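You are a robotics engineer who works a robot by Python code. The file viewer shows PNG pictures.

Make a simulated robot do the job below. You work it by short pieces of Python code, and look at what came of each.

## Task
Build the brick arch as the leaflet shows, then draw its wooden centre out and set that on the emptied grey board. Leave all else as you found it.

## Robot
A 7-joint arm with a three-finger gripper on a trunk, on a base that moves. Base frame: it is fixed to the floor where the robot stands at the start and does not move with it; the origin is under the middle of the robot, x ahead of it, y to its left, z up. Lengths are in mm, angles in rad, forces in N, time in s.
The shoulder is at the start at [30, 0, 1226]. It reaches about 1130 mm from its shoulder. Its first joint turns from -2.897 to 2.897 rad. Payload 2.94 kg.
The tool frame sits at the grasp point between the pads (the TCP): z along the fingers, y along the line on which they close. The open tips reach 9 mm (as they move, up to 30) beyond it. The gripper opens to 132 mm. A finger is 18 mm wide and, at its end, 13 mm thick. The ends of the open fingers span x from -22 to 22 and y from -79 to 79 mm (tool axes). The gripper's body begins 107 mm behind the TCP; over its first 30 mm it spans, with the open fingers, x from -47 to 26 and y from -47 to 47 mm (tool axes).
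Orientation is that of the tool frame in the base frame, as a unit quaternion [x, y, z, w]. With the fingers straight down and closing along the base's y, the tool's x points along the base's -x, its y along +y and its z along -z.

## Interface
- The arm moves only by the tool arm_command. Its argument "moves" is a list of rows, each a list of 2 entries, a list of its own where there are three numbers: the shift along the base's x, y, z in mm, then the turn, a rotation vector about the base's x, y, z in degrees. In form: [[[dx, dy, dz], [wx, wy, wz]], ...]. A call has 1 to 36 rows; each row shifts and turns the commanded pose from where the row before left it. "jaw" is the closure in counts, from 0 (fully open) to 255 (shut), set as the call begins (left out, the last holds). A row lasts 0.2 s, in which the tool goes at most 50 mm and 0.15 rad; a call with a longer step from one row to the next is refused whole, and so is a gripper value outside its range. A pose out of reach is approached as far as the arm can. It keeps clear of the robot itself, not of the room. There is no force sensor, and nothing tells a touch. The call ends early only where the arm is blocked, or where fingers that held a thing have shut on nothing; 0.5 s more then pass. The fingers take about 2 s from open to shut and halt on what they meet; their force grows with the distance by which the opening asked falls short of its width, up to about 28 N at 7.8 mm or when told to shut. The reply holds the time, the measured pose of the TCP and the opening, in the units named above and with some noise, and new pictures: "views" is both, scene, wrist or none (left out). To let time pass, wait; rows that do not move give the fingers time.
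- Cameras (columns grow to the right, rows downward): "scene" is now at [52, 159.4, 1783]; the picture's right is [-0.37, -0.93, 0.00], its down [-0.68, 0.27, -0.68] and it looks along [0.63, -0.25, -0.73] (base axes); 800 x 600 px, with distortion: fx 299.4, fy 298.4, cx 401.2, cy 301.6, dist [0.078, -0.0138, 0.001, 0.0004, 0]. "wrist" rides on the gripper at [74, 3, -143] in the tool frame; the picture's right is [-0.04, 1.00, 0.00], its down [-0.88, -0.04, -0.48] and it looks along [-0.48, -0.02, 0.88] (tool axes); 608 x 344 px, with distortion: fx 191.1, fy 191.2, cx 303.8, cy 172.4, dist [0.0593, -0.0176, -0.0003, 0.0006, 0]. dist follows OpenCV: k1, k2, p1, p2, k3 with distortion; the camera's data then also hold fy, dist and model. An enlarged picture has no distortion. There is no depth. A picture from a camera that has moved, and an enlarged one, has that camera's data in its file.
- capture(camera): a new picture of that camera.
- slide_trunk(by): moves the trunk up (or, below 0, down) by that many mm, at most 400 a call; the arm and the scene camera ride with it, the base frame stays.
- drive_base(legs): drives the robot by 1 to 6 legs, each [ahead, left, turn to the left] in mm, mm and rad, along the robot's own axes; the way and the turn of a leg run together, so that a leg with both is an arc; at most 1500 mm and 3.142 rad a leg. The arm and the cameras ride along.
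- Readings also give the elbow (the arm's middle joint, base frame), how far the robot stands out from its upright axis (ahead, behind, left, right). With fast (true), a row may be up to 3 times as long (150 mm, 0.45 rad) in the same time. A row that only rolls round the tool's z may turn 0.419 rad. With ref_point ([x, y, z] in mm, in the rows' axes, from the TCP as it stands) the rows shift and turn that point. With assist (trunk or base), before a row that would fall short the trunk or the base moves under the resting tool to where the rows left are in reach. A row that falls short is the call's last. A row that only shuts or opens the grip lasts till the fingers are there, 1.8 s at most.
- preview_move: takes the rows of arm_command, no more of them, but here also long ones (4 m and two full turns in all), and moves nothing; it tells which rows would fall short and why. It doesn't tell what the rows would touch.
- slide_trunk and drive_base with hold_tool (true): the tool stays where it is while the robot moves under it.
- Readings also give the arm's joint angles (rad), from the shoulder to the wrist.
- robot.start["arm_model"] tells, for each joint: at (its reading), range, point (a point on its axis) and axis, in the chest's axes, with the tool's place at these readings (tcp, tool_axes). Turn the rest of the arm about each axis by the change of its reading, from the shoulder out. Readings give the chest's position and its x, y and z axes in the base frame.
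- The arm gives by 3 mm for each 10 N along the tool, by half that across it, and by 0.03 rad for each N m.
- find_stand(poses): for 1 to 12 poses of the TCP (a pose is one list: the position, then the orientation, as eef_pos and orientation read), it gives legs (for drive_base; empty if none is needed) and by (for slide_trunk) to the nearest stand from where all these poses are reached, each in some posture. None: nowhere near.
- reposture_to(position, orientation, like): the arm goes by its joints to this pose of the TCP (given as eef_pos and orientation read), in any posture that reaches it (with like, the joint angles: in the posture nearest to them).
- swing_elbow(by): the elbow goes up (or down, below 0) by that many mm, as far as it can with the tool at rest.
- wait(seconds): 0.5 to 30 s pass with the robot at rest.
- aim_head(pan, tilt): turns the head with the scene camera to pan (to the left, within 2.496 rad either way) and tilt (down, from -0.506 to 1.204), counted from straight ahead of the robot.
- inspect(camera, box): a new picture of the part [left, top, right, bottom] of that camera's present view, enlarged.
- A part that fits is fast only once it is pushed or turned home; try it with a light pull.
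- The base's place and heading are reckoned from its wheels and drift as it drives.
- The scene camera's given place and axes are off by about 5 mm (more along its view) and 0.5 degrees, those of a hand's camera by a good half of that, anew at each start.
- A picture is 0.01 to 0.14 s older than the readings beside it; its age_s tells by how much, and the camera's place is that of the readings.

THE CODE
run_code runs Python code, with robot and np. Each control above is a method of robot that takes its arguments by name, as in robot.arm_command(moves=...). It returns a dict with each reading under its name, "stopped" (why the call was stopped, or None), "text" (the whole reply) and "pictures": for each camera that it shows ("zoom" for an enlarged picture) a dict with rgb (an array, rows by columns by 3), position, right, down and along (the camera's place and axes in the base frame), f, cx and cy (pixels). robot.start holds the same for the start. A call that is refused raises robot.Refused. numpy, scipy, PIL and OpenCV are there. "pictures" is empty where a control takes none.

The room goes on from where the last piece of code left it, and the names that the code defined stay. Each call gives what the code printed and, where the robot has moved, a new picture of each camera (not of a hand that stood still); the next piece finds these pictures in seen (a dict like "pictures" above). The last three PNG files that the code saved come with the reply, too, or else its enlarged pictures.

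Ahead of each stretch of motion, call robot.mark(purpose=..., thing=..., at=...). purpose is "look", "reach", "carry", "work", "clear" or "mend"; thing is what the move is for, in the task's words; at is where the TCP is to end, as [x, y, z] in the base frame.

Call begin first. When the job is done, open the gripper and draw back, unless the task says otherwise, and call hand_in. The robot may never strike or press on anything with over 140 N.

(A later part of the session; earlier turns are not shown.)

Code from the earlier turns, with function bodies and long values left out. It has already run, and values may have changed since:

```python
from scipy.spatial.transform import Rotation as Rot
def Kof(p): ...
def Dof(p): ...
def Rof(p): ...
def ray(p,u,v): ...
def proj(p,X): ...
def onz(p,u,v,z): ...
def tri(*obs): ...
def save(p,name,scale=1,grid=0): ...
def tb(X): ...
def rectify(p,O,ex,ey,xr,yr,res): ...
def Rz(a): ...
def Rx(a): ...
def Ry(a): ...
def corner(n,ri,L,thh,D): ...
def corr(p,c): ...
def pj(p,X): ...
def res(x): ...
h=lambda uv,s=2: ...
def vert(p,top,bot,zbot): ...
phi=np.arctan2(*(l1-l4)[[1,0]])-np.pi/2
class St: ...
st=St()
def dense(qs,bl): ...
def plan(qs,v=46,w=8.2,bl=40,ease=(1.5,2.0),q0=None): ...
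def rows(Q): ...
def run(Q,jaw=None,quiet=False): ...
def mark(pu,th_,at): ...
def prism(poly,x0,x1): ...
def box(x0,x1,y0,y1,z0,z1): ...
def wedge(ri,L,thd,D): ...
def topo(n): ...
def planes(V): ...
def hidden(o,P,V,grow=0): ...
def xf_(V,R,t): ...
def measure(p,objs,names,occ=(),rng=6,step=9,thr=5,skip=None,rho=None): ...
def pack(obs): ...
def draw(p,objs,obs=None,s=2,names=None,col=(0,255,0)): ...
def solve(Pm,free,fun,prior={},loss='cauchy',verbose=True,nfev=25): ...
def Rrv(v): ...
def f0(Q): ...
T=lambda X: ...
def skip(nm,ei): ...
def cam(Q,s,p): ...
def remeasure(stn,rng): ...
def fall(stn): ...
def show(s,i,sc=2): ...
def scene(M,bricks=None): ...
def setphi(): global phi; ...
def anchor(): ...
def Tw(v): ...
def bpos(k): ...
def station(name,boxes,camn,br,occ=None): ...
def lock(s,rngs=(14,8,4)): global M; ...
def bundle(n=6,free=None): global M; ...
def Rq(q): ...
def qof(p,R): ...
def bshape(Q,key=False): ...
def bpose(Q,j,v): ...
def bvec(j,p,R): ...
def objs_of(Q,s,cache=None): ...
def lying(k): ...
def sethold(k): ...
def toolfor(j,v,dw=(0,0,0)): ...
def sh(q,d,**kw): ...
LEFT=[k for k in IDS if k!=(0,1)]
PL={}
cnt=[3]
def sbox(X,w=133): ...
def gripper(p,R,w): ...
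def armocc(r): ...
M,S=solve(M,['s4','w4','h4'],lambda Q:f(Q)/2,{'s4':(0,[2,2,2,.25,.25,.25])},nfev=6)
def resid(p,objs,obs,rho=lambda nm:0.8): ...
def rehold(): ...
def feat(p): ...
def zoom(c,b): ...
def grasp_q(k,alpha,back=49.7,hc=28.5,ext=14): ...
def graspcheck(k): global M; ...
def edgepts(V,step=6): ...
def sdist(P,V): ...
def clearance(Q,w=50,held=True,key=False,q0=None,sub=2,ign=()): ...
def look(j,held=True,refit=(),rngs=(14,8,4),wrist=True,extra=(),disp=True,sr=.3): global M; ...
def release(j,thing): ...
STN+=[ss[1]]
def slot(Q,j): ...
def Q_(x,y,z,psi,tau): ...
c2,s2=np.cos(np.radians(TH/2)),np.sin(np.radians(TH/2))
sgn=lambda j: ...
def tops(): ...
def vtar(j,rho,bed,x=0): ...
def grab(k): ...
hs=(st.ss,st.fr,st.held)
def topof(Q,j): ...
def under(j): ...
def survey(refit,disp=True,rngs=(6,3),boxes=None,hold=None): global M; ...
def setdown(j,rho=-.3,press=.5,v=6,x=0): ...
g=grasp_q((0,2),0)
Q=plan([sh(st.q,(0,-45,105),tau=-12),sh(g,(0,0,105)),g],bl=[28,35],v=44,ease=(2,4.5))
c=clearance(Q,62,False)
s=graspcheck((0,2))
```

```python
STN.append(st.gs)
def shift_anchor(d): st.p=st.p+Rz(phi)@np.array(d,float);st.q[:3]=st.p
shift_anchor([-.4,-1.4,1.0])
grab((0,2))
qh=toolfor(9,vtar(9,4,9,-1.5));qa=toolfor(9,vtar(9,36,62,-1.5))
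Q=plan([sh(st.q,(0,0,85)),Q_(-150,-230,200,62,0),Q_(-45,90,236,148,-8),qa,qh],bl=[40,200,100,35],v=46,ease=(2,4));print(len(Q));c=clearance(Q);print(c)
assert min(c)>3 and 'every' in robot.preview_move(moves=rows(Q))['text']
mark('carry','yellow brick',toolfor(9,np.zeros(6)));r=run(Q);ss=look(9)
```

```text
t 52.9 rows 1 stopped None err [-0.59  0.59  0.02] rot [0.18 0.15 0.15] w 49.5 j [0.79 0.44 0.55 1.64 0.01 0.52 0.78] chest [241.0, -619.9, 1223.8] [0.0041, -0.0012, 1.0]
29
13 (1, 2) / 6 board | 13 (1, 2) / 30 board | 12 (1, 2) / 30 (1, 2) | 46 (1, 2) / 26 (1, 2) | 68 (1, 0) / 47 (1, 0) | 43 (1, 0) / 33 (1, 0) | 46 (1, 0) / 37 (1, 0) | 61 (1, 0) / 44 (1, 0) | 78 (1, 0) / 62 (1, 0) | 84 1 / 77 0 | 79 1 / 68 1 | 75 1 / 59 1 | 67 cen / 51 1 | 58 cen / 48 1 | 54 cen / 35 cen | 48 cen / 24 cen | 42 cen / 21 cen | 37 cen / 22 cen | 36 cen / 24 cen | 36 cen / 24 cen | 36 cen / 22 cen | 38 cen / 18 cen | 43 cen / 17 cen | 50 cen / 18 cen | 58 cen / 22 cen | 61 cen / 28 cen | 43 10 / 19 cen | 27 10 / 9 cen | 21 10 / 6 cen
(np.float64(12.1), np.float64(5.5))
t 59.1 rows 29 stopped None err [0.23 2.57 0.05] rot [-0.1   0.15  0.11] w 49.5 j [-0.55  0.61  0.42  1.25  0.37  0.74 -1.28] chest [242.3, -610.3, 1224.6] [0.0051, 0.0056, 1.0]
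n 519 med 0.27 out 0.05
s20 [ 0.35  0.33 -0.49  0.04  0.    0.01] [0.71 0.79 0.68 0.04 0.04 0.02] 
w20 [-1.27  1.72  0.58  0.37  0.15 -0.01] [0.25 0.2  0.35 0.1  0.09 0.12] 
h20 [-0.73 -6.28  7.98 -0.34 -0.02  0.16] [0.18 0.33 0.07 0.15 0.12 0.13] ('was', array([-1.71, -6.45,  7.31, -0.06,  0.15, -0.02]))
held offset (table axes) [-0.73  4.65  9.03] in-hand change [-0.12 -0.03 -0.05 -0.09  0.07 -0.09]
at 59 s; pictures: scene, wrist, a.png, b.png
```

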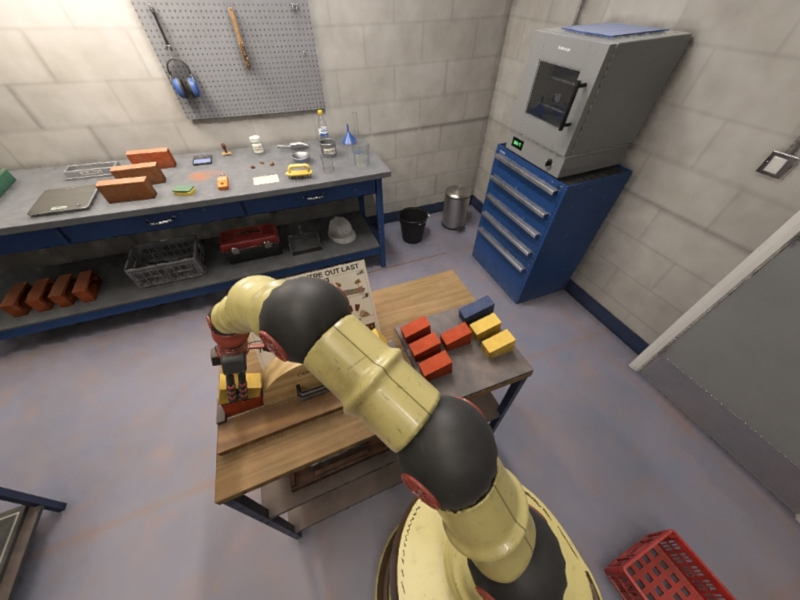

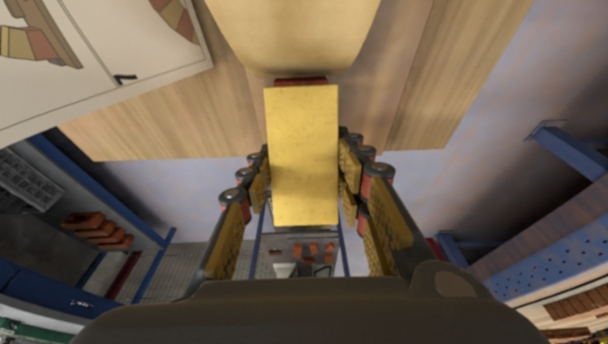

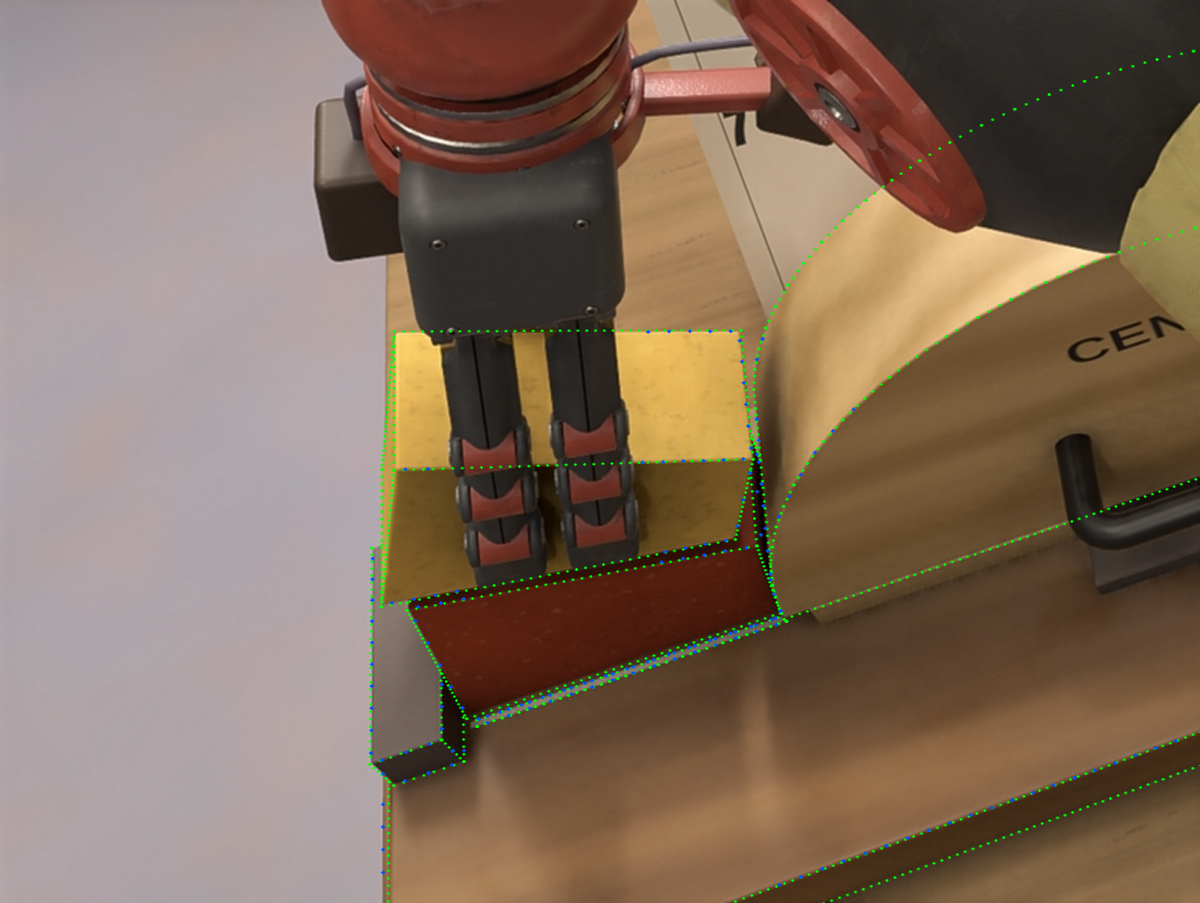

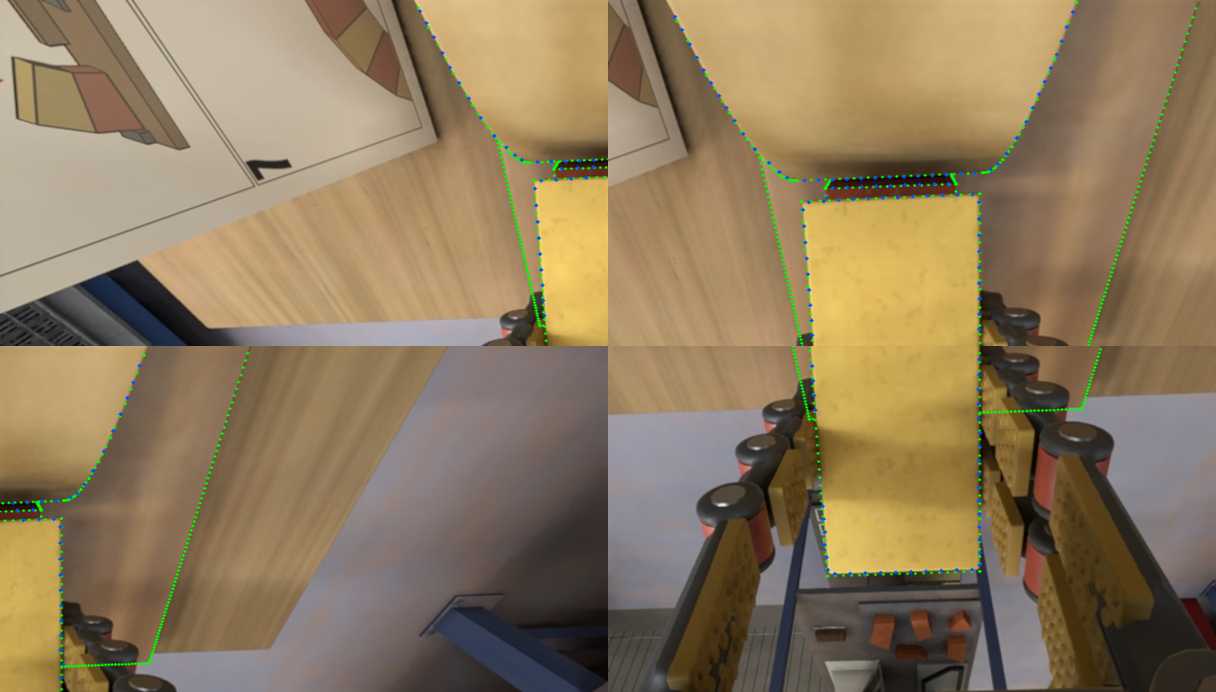

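```python
STN.append(st.ss[1])
if setdown(9,rho=.4):
    release(9,'yellow brick');look(9,held=False,refit=[9]);tops()
```

```text
t 59.9 rows 3 stopped None err [ 1.21  1.57 -0.68] rot [-0.12  0.11  0.1 ] w 49.5 j [-0.54  0.61  0.43  1.26  0.38  0.72 -1.3 ] chest [242.0, -611.5, 1225.6] [0.0051, 0.0051, 1.0]
n 489 med 0.23 out 0.06
s21 [-0.08  0.56  0.02  0.05 -0.   -0.  ] [0.71 0.81 0.68 0.04 0.04 0.02] 
w21 [-2.25  1.42  1.34  0.03  0.12 -0.04] [0.24 0.23 0.38 0.14 0.1  0.15] 
h21 [ 0.86 -0.13 -0.67  0.1  -0.13 -0.07] [0.21 0.36 0.11 0.18 0.15 0.13] ('was', array([-1.25, -0.9 , -2.28,  0.08,  0.05, -0.2 ]))
held offset (table axes) [ 0.86 -0.66 -0.16] in-hand change [-0.12  0.   -0.   -0.05  0.07 -0.08]
==> x 0.9 rad -0.7 gap 0.1 [ 0.1  -0.13 -0.07]
t 60.7 rows 1 stopped None err [ 0.91  2.14 -1.28] rot [-0.47 -0.03  0.16] w 65.7 j [-0.54  0.63  0.4   1.28  0.38  0.71 -1.3 ] chest [240.6, -611.5, 1224.0] [0.0045, 0.0049, 1.0]
n 440 med 0.24 out 0.07
s22 [ 0.29  0.43 -0.09  0.04 -0.01  0.01] [0.71 0.81 0.7  0.04 0.04 0.02] 
w22 [-1.16  1.64  1.3   0.19  0.03 -0.08] [0.24 0.21 0.35 0.13 0.1  0.14] 
b9_22 [ 0.5   0.24  0.27  0.04 -0.35  0.02] [0.19 0.34 0.11 0.19 0.14 0.18] ('was', array([ 0.86, -0.13, -0.67,  0.  , -0.13,  0.  ]))
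0 x -0.3 rad -1.0 bed 0.0 top 0.3 rot [ 0.04  0.27 -0.33]
1 x -0.2 rad -0.3 bed 0.3 top 0.4 rot [-0.05  0.28 -0.19]
9 x 0.5 rad 0.3 bed -0.2 top -0.3 rot [ 0.04 -0.35  0.02]
10 x -0.1 rad 0.3 bed 0.0 top -0.1 rot [-0.07  0.29  0.39]
at 61 s; pictures: scene, wrist, a.png, b.png
```

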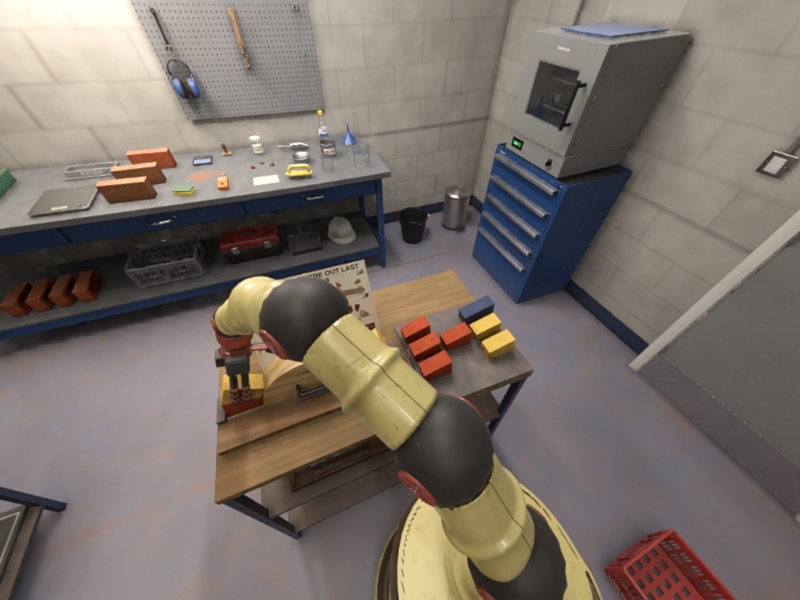

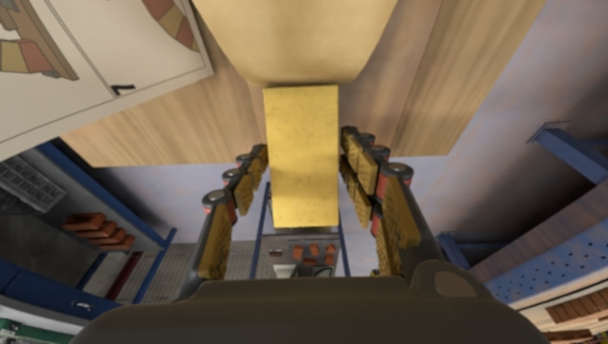

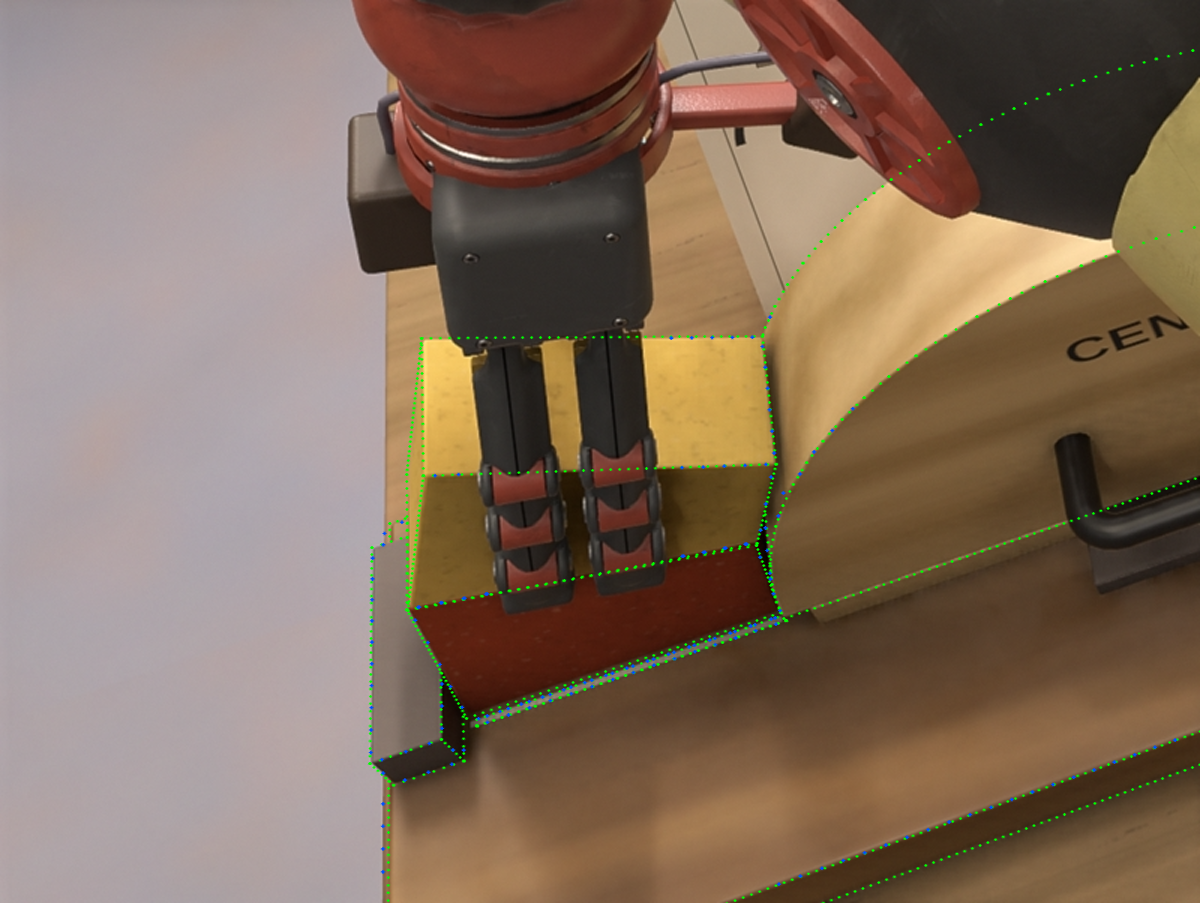

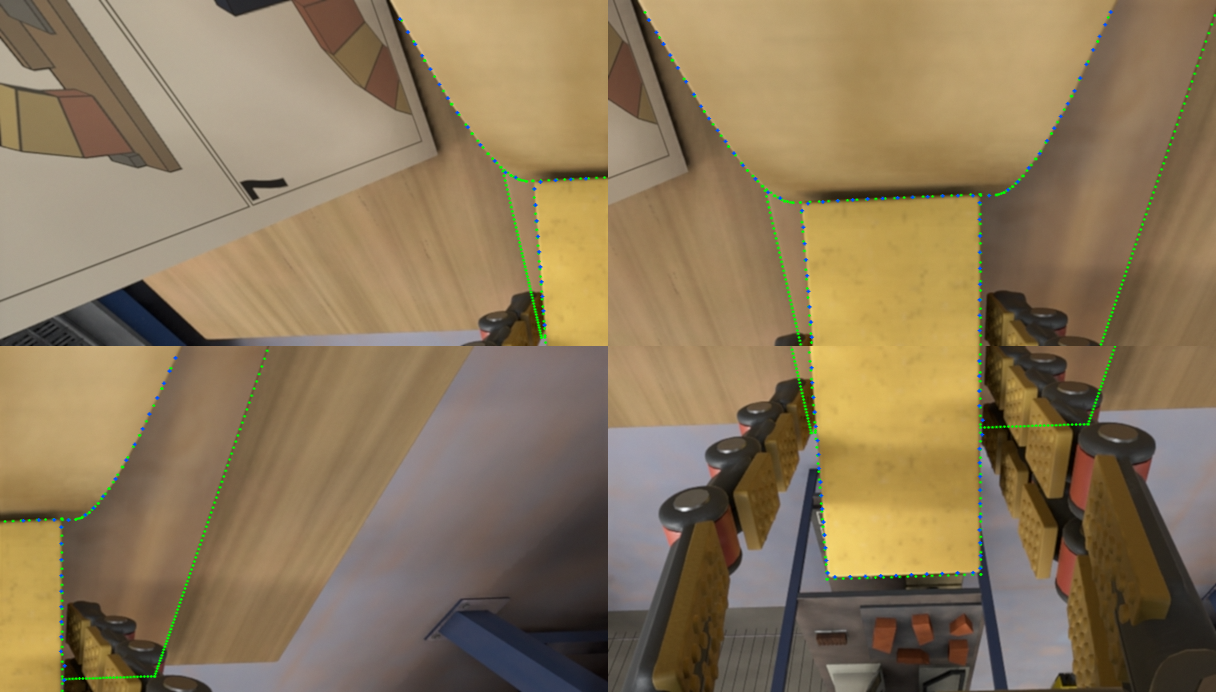

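```python
def skip(nm,ei):
    if nm in('plank','board'):return ei in (0,4,8,9,1,3,5,7)
    if str(nm).startswith('line'):return ei not in (2,6,10,11)
    if nm=='cen':return ei==40 or ei>=81
    if nm in (0,10):return ei in((0,) if nm==0 else (2,))
    return False
g=grasp_q((2,1),10)
Q=plan([sh(st.q,(0,-5,105),tau=-14),Q_(-45,80,230,148,-8),Q_(-75,-220,228,60,3),sh(g,(0,-10,108)),g],bl=[28,100,150,35],v=46,ease=(2,4.5));print(len(Q));c=clearance(Q,64,False);print(c)
assert c[0]>3
mark('reach','red brick',g);r=run(Q);s=graspcheck((2,1));survey([0,1,9,10],disp=False)
```

```text
30
5 9 | 5 9 | 8 9 | 40 9 | 58 cen | 47 cen | 40 cen | 37 cen | 37 cen | 38 cen | 39 cen | 39 cen | 39 cen | 42 cen | 48 cen | 44 1 | 43 1 | 38 1 | 25 1 | 23 1 | 47 1 | 66 0 | 69 (2, 0) | 48 (3, 0) | 45 (2, 0) | 18 (2, 1) | 4 (2, 1) | 4 (2, 1) | 4 (2, 1) | 4 (2, 1)
(np.float64(4.4), 999)
t 67.8 rows 30 stopped None err [ 0.58  1.63 -1.67] rot [0.2  0.08 0.04] w 65.7 j [0.52 0.62 0.47 1.4  0.23 0.76 0.88] chest [242.3, -618.7, 1224.9] [0.0053, -0.0006, 1.0]
w23 [ 0.92 -1.89 -0.95 -0.36 -0.02 -0.14]
brick in camera [ -0.96 -14.33 166.74] in tool [ 2.32  1.74 11.31]
s24 [-0.27  0.02  0.21  0.01  0.01  0.  ]
0 x -0.2 rad -1.0 bed 0.0 top 0.3 rot [ 0.03  0.3  -0.35]
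1 x -0.2 rad -0.4 bed 0.3 top 0.4 rot [-0.06  0.28 -0.24]
9 x 0.4 rad 0.4 bed -0.1 top -0.2 rot [-0.02 -0.26  0.06]
10 x 0.5 rad 0.3 bed 0.0 top -0.1 rot [ 0.02 -0.33  0.41]
at 68 s; pictures: scene, wrist, a.png
```

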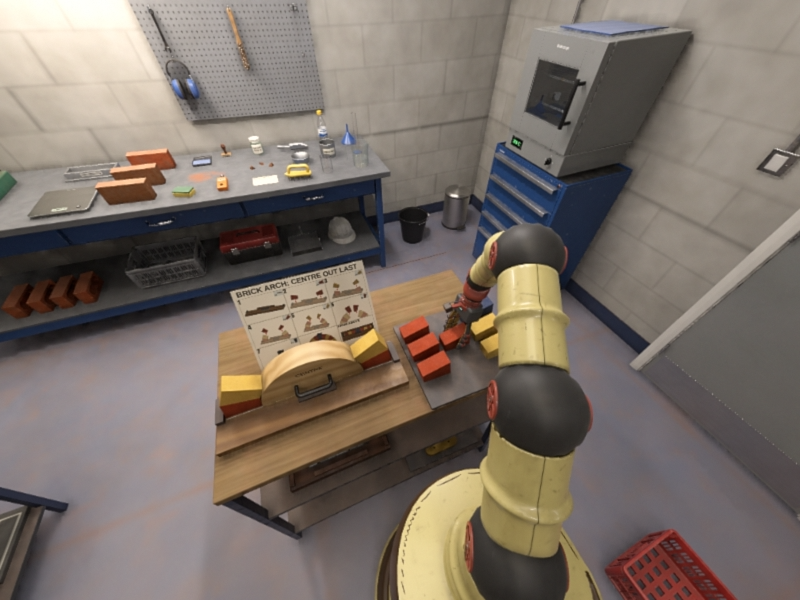

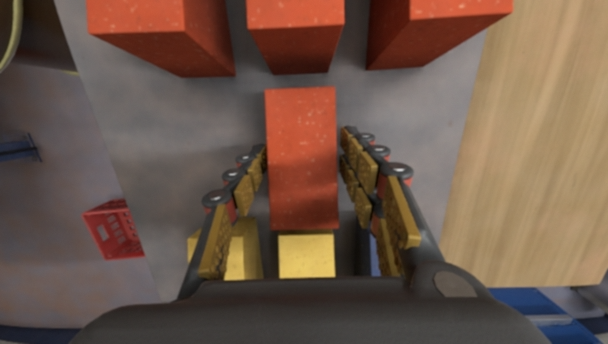

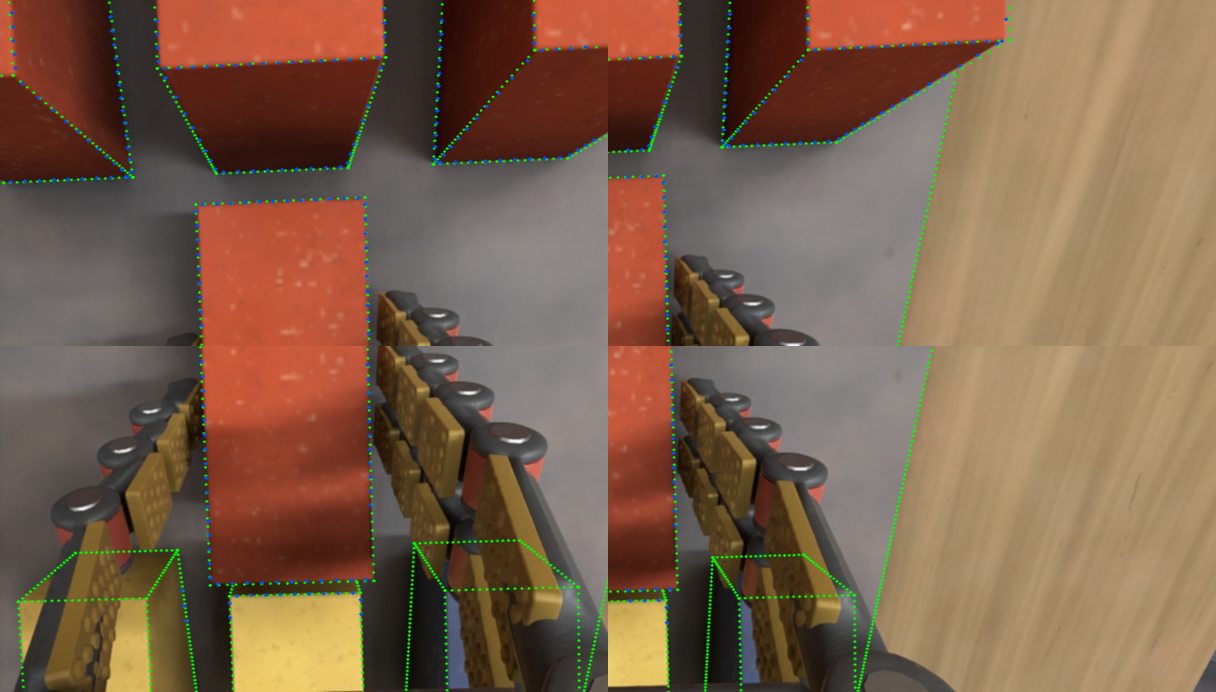

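```python
STN.append(st.gs)
def reanchor(n=2):
    e=np.mean([np.array(r_['eef_pos'])-q[:3] for q,r_ in st.log[-n:]],0);st.p=st.p+e;st.q[:3]=st.p
def grab(k):
    r=run([st.q],jaw=255);assert 47<r['width']<52,r['width'];reanchor()
    p,R=lying(k);st.H=(st.R.T@(p-st.p),st.R.T@R);st.H[0][1]=0.;LEFT.remove(k)
    st.C[0][0]=-.2;st.C[0][1]+=.3
grab((2,1))
qh=toolfor(2,vtar(2,4,9));qa=toolfor(2,vtar(2,40,52))
Q=plan([sh(st.q,(0,0,112)),Q_(-5,-265,262,0,-12),qa,qh],bl=[35,70,30],v=42,ease=(2,4));print(len(Q));c=clearance(Q);print(c)
assert min(c)>3
mark('carry','red brick',toolfor(2,np.zeros(6)));r=run(Q);ss=look(2)
```

```text
t 69.3 rows 1 stopped None err [ 0.68  2.12 -1.57] rot [ 0.25 -0.17  0.09] w 49.5 j [0.52 0.61 0.47 1.4  0.23 0.75 0.88] chest [242.2, -618.3, 1224.9] [0.0052, -0.0003, 1.0]
16
12 board / 6 board | 33 board / 15 (2, 2) | 42 (2, 2) / 21 (2, 2) | 46 (3, 0) / 27 (2, 0) | 52 (3, 0) / 43 (3, 0) | 70 (2, 0) / 62 (1, 0) | 98 (1, 0) / 89 (3, 0) | 90 0 / 76 0 | 87 1 / 62 1 | 56 1 / 33 1 | 48 1 / 36 1 | 48 1 / 42 1 | 50 1 / 42 cen | 32 1 / 20 cen | 20 1 / 9 cen | 15 1 / 5 cen
(np.float64(11.8), np.float64(5.3))
t 73.7 rows 16 stopped None err [ 0.49 -2.06  2.51] rot [-0.07 -0.14 -0.1 ] w 49.5 j [-0.31  0.42  0.42  1.5  -0.46  0.97  2.19] chest [242.1, -613.8, 1224.1] [0.0052, 0.0032, 1.0]
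n 454 med 0.24 out 0.04
s25 [-0.21 -0.03  0.26  0.01  0.   -0.02] [0.74 0.69 0.6  0.04 0.04 0.02] 
w25 [ 0.8  -0.23  0.29  0.12  0.11 -0.08] [0.34 0.11 0.27 0.04 0.08 0.13] 
h25 [2.19 8.52 7.65 0.09 0.06 0.11] [0.12 0.26 0.11 0.13 0.13 0.14] ('was', array([ 0.73,  9.15,  7.84, -0.05, -0.31,  0.09]))
held offset (table axes) [ 2.19 -0.21 11.45] in-hand change [ 0.35  0.22  0.3   0.01 -0.03 -0.29]
at 74 s; pictures: scene, wrist, a.png, b.png
```

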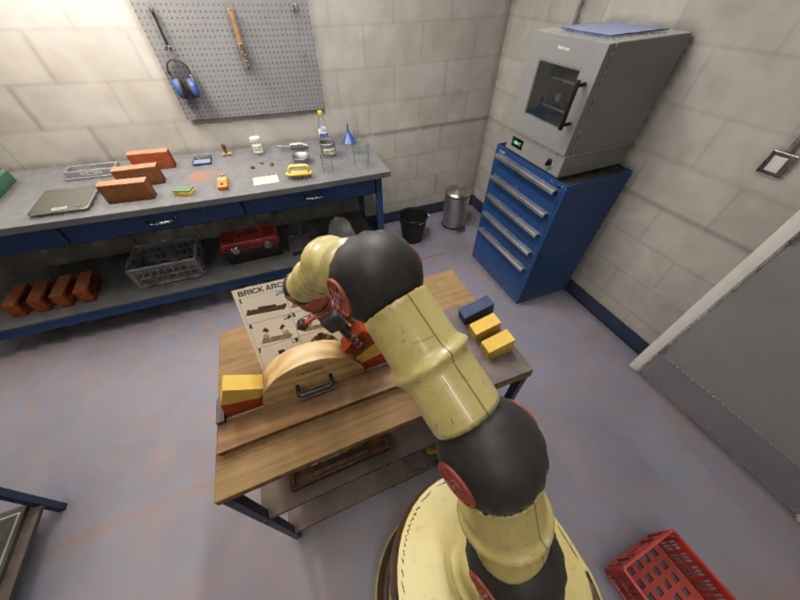

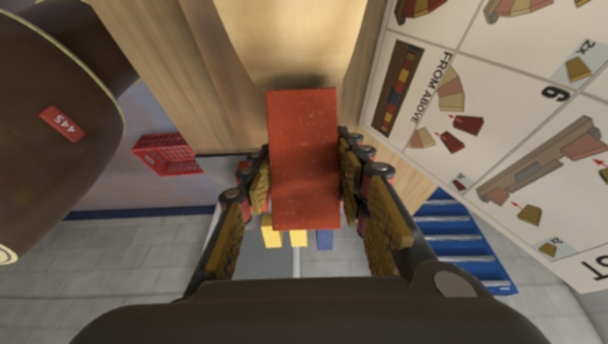

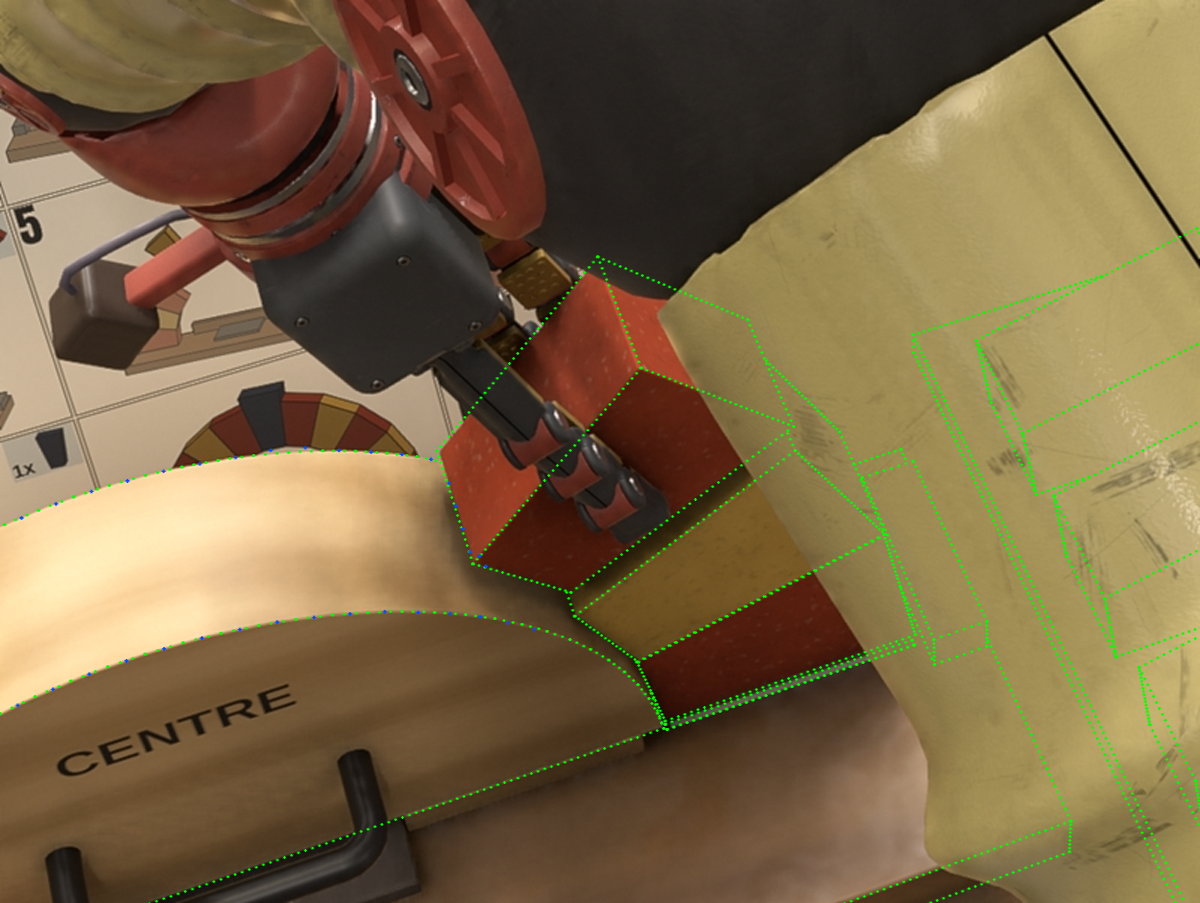

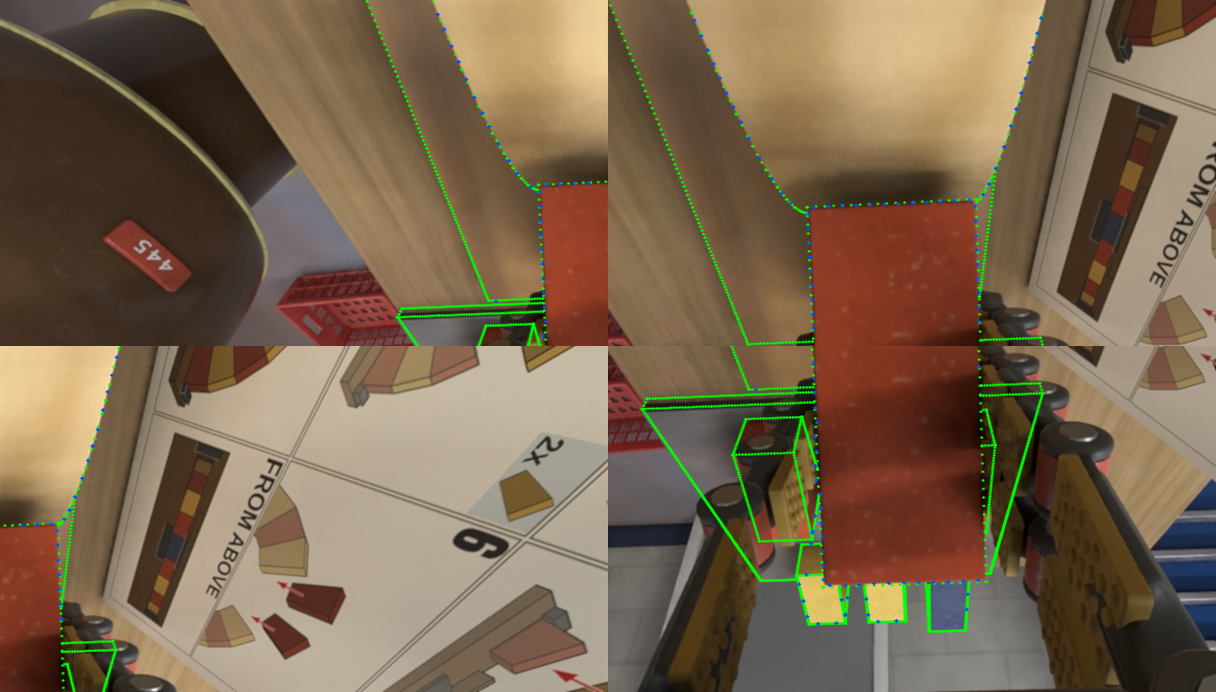

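```python
STN.append(st.ss[1])
def armocc(r):
    am=robot.start['arm_model'];C=np.array(r['chest axes']).T;c=np.array(r['chest position']);R=np.eye(3);t=np.zeros(3);P=[]
    for a,p,q0,q in zip(am['axis'],am['point'],am['at'],r['joint angles']):
        P.append(c+C@(R@np.array(p)+t));Rj=Rot.from_rotvec(np.array(a)*(q-q0)).as_matrix();t=t+R@(np.array(p)-Rj@np.array(p));R=R@Rj
    out=[]
    for a,b,rad in((1,2,72),(2,3,66),(3,5,46)):
        d=P[b]-P[a];L=np.linalg.norm(d);d/=L;y=np.cross([0,0,1.],d);y/=np.linalg.norm(y);aa=np.arange(8)*np.pi/4
        out.append(xf_(prism(np.c_[np.cos(aa),np.sin(aa)]*rad,-rad*.6,L+rad*.6),np.c_[d,y,np.cross(d,y)],P[a]))
    return out
if setdown(2,rho=.3):
    release(2,'red brick');look(2,held=False,refit=[2]);tops()
```

```text
t 74.7 rows 4 stopped None err [ 0.03 -1.35  1.98] rot [ 0.11 -0.11  0.01] w 49.5 j [-0.31  0.43  0.43  1.5  -0.47  0.95  2.2 ] chest [242.0, -613.8, 1224.1] [0.0051, 0.0033, 1.0]
n 500 med 0.24 out 0.04
s26 [-0.67 -0.02  0.53 -0.    0.01 -0.01] [0.72 0.66 0.53 0.04 0.04 0.02] 
w26 [-0.45  0.38 -0.96  0.05  0.07 -0.14] [0.3  0.14 0.23 0.06 0.07 0.13] 
h26 [-0.56  0.48  0.39  0.02  0.14  0.02] [0.1  0.21 0.1  0.14 0.13 0.13] ('was', array([-0.63, -0.25,  0.05, -0.05, -0.29,  0.06]))
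held offset (table axes) [-0.56  0.02  0.62] in-hand change [ 0.34  0.23  0.31  0.   -0.03 -0.3 ]
==> x -0.6 rad 0.4 gap 0.1 [0.02 0.14 0.02]
t 75.5 rows 1 stopped None err [ 1.   -1.64  1.98] rot [-0.05 -0.1   0.01] w 65.8 j [-0.31  0.43  0.43  1.5  -0.47  0.95  2.2 ] chest [241.3, -615.0, 1225.1] [0.0047, 0.0032, 1.0]
n 466 med 0.23 out 0.03
s27 [-0.43 -0.11  0.33 -0.    0.02 -0.  ] [0.72 0.66 0.52 0.04 0.04 0.02] 
w27 [-0.6   1.08 -1.8   0.01  0.15 -0.16] [0.29 0.15 0.23 0.07 0.07 0.13] 
b2_27 [-0.07  0.49 -0.85 -0.02  0.2  -0.03] [0.13 0.22 0.1  0.21 0.13 0.21] ('was', array([-0.56,  0.48,  0.39,  0.  ,  0.14,  0.  ]))
0 x -0.2 rad -1.0 bed 0.0 top 0.3 rot [ 0.03  0.3  -0.35]
1 x -0.2 rad -0.4 bed 0.3 top 0.4 rot [-0.06  0.28 -0.24]
2 x -0.1 rad -0.9 bed 0.4 top 0.6 rot [-0.02  0.2  -0.03]
9 x 0.4 rad 0.4 bed -0.1 top -0.2 rot [-0.02 -0.26  0.06]
10 x 0.5 rad 0.3 bed 0.0 top -0.1 rot [ 0.02 -0.33  0.41]
at 76 s; pictures: scene, wrist, a.png, b.png
```

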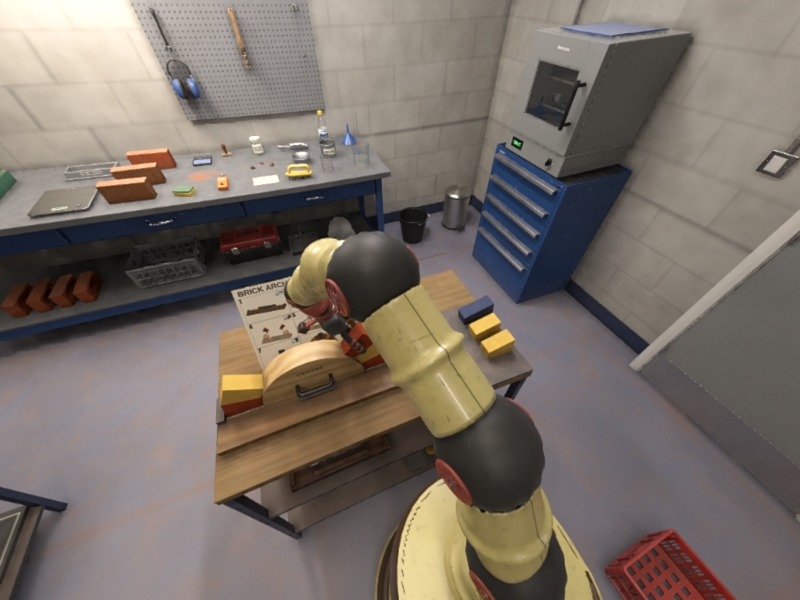

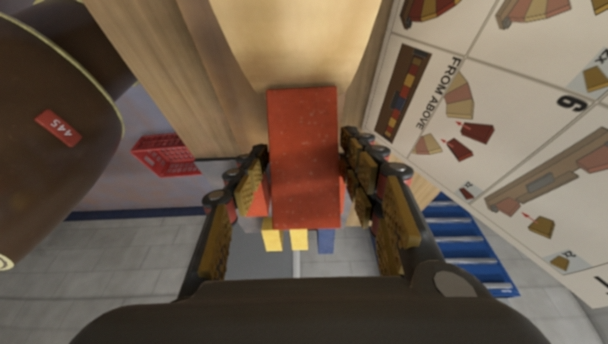

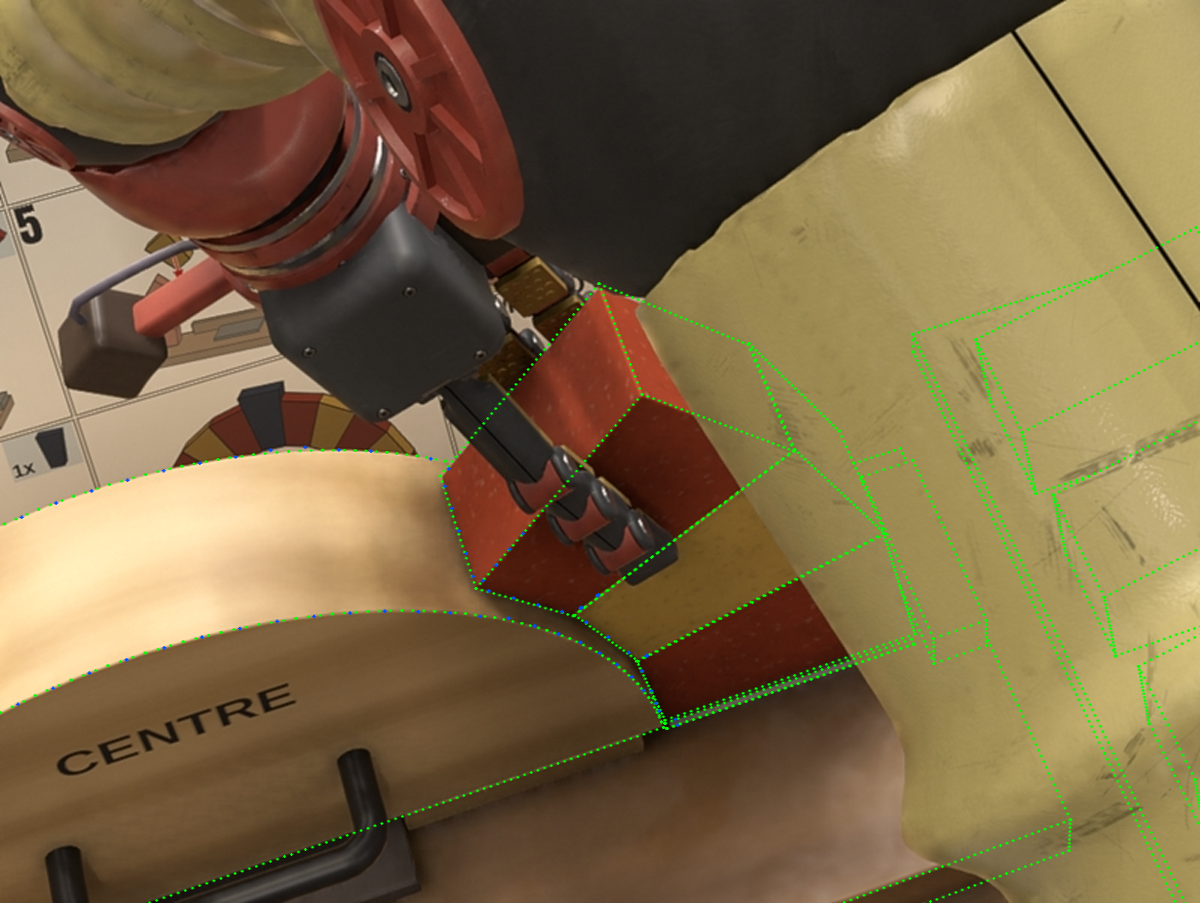

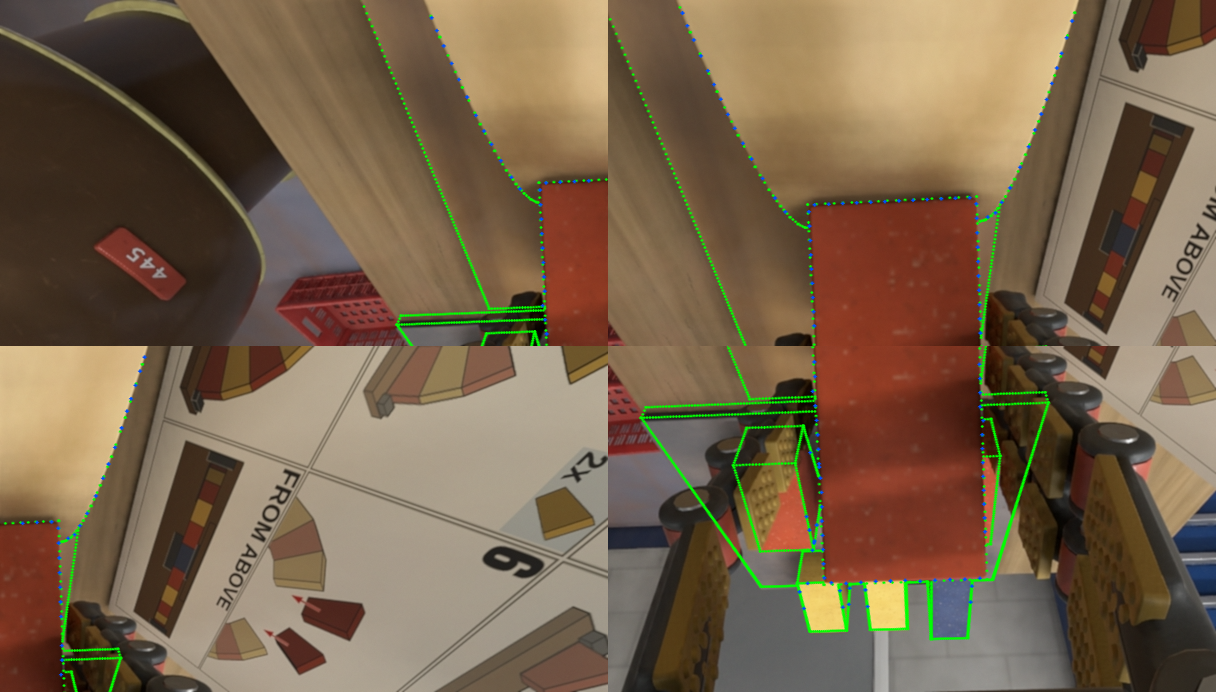

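```python
shift_anchor([.2,-1,1.2])
g=grasp_q((1,0),10)
Q=plan([sh(st.q,(0,-75,95),tau=-17),Q_(-45,-350,205,0,0),sh(g,(0,-8,108)),g],bl=[30,60,30],v=44,ease=(2,4.5));print(len(Q));c=clearance(Q,62,False);print(c)
assert c[0]>2.5
mark('reach','red brick',g);r=run(Q,jaw=132);s=graspcheck((1,0));survey([0,1,2,9,10],disp=False)
```

```text
14
4 2 | 4 2 | 4 2 | 24 2 | 43 1 | 70 1 | 78 0 | 84 (1, 0) | 52 (1, 0) | 13 (1, 0) | 3 (1, 0) | 3 (1, 0) | 3 (1, 0) | 3 (1, 0)
(np.float64(3.4), 999)
t 79.5 rows 14 stopped None err [ 0.5  -0.36 -0.27] rot [ 0.19  0.09 -0.05] w 62.2 j [0.39 0.36 0.61 1.72 0.32 0.54 0.9 ] chest [240.8, -617.1, 1224.8] [0.0045, 0.0003, 1.0]
w28 [ 0.42 -1.09 -0.87 -0.14  0.07 -0.01]
brick in camera [  0.17 -15.06 167.31] in tool [ 4.03  1.81 13.04]
s29 [-0.7   0.38  0.08  0.03  0.03 -0.  ]
0 x -0.1 rad -0.9 bed -0.0 top 0.3 rot [ 0.03  0.25 -0.36]
1 x -0.1 rad -0.6 bed 0.2 top 0.4 rot [-0.18  0.13 -0.58]
2 x -0.1 rad -1.1 bed 0.4 top 0.7 rot [ 0.02 -0.1   0.16]
9 x 0.4 rad 0.4 bed -0.1 top -0.2 rot [-0.04 -0.26  0.06]
10 x 0.5 rad 0.4 bed 0.0 top -0.1 rot [ 0.03 -0.37  0.43]
at 79 s; pictures: scene, wrist, a.png
```

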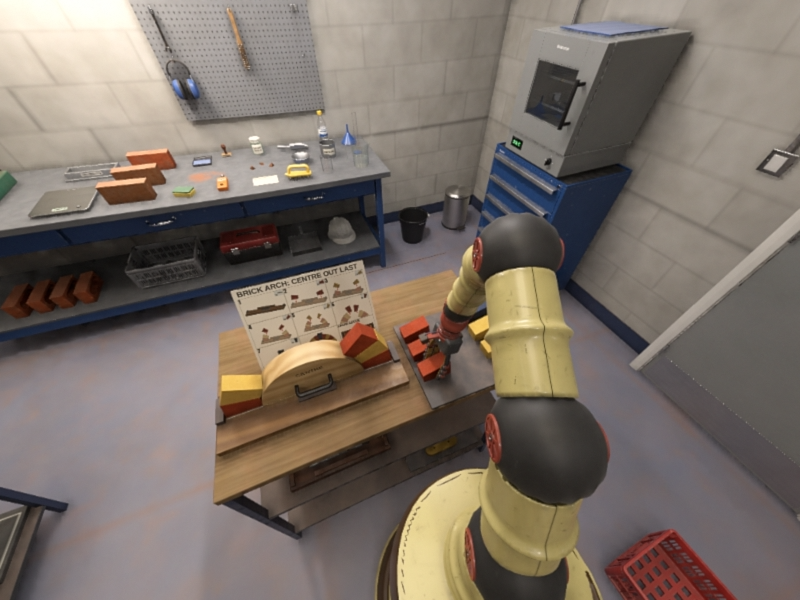

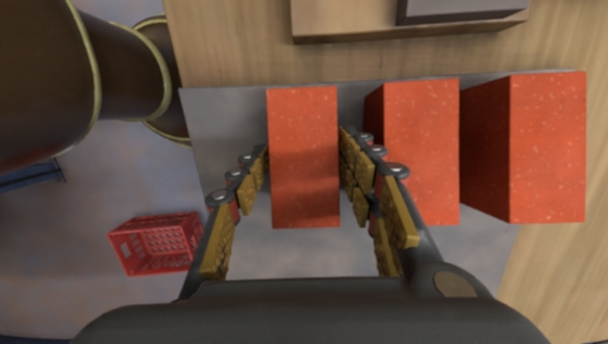

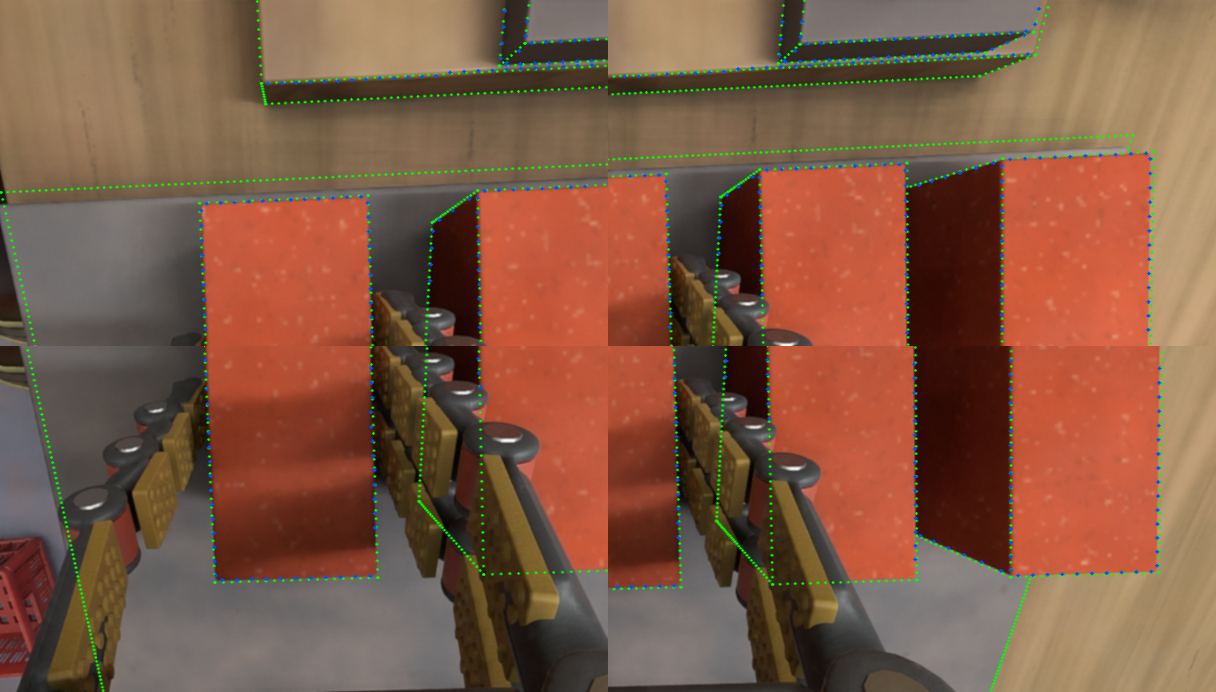

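```python
STN.append(st.gs);grab((1,0))
qh=toolfor(8,vtar(8,4,9,-1));qa=toolfor(8,vtar(8,38,50,-1))
Q=plan([sh(st.q,(0,0,100)),Q_(-125,-190,225,60,3),Q_(-50,60,246,146,-14),qa,qh],bl=[40,200,100,30],v=46,ease=(2,4));print(len(Q));c=clearance(Q);print(c)
assert min(c)>3 and 'every' in robot.preview_move(moves=rows(Q))['text']
mark('carry','red brick',toolfor(8,np.zeros(6)));r=run(Q);ss=look(8)
```

```text
t 80.8 rows 1 stopped None err [ 0.35 -0.63 -0.37] rot [ 0.12  0.18 -0.04] w 49.6 j [0.39 0.38 0.58 1.73 0.33 0.53 0.9 ] chest [241.7, -617.4, 1225.8] [0.0047, 0.0003, 1.0]
28
12 (2, 0) / 6 board | 12 (2, 0) / 30 board | 12 (2, 0) / 32 (2, 0) | 48 (2, 0) / 33 (2, 0) | 54 2 / 58 (2, 0) | 49 2 / 62 2 | 45 2 / 55 0 | 45 2 / 47 2 | 45 2 / 38 2 | 44 2 / 33 2 | 46 2 / 29 2 | 48 2 / 24 2 | 50 2 / 24 2 | 49 cen / 22 2 | 47 2 / 42 2 | 47 cen / 41 cen | 48 cen / 40 cen | 50 cen / 35 cen | 49 cen / 30 cen | 48 cen / 24 cen | 48 cen / 20 cen | 50 cen / 20 cen | 54 cen / 22 cen | 59 cen / 25 cen | 60 9 / 30 cen | 36 9 / 22 cen | 22 9 / 10 cen | 16 9 / 6 cen
(np.float64(11.8), np.float64(5.5))
t 87.5 rows 28 stopped None err [-2.1  -1.77 -0.27] rot [-0.1   0.13  0.06] w 49.6 j [-0.46  0.47  0.46  1.35  0.53  0.75 -1.48] chest [240.7, -613.3, 1225.3] [0.0049, 0.0046, 1.0]
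n 546 med 0.24 out 0.03
s30 [-0.    0.67 -0.92  0.07  0.01 -0.01] [0.68 0.61 0.57 0.04 0.04 0.02] 
w30 [-1.6   0.87  1.72  0.03  0.12 -0.16] [0.29 0.28 0.28 0.12 0.1  0.11] 
h30 [-1.89 -7.    8.23 -0.14 -0.19  0.3 ] [0.15 0.25 0.09 0.14 0.1  0.13] ('was', array([-3.13, -8.5 ,  7.46, -0.27, -0.11,  0.19]))
held offset (table axes) [-1.89  1.64 10.68] in-hand change [ 0.11 -0.25 -0.08 -0.15  0.    0.11]
at 88 s; pictures: scene, wrist, a.png, b.png
```

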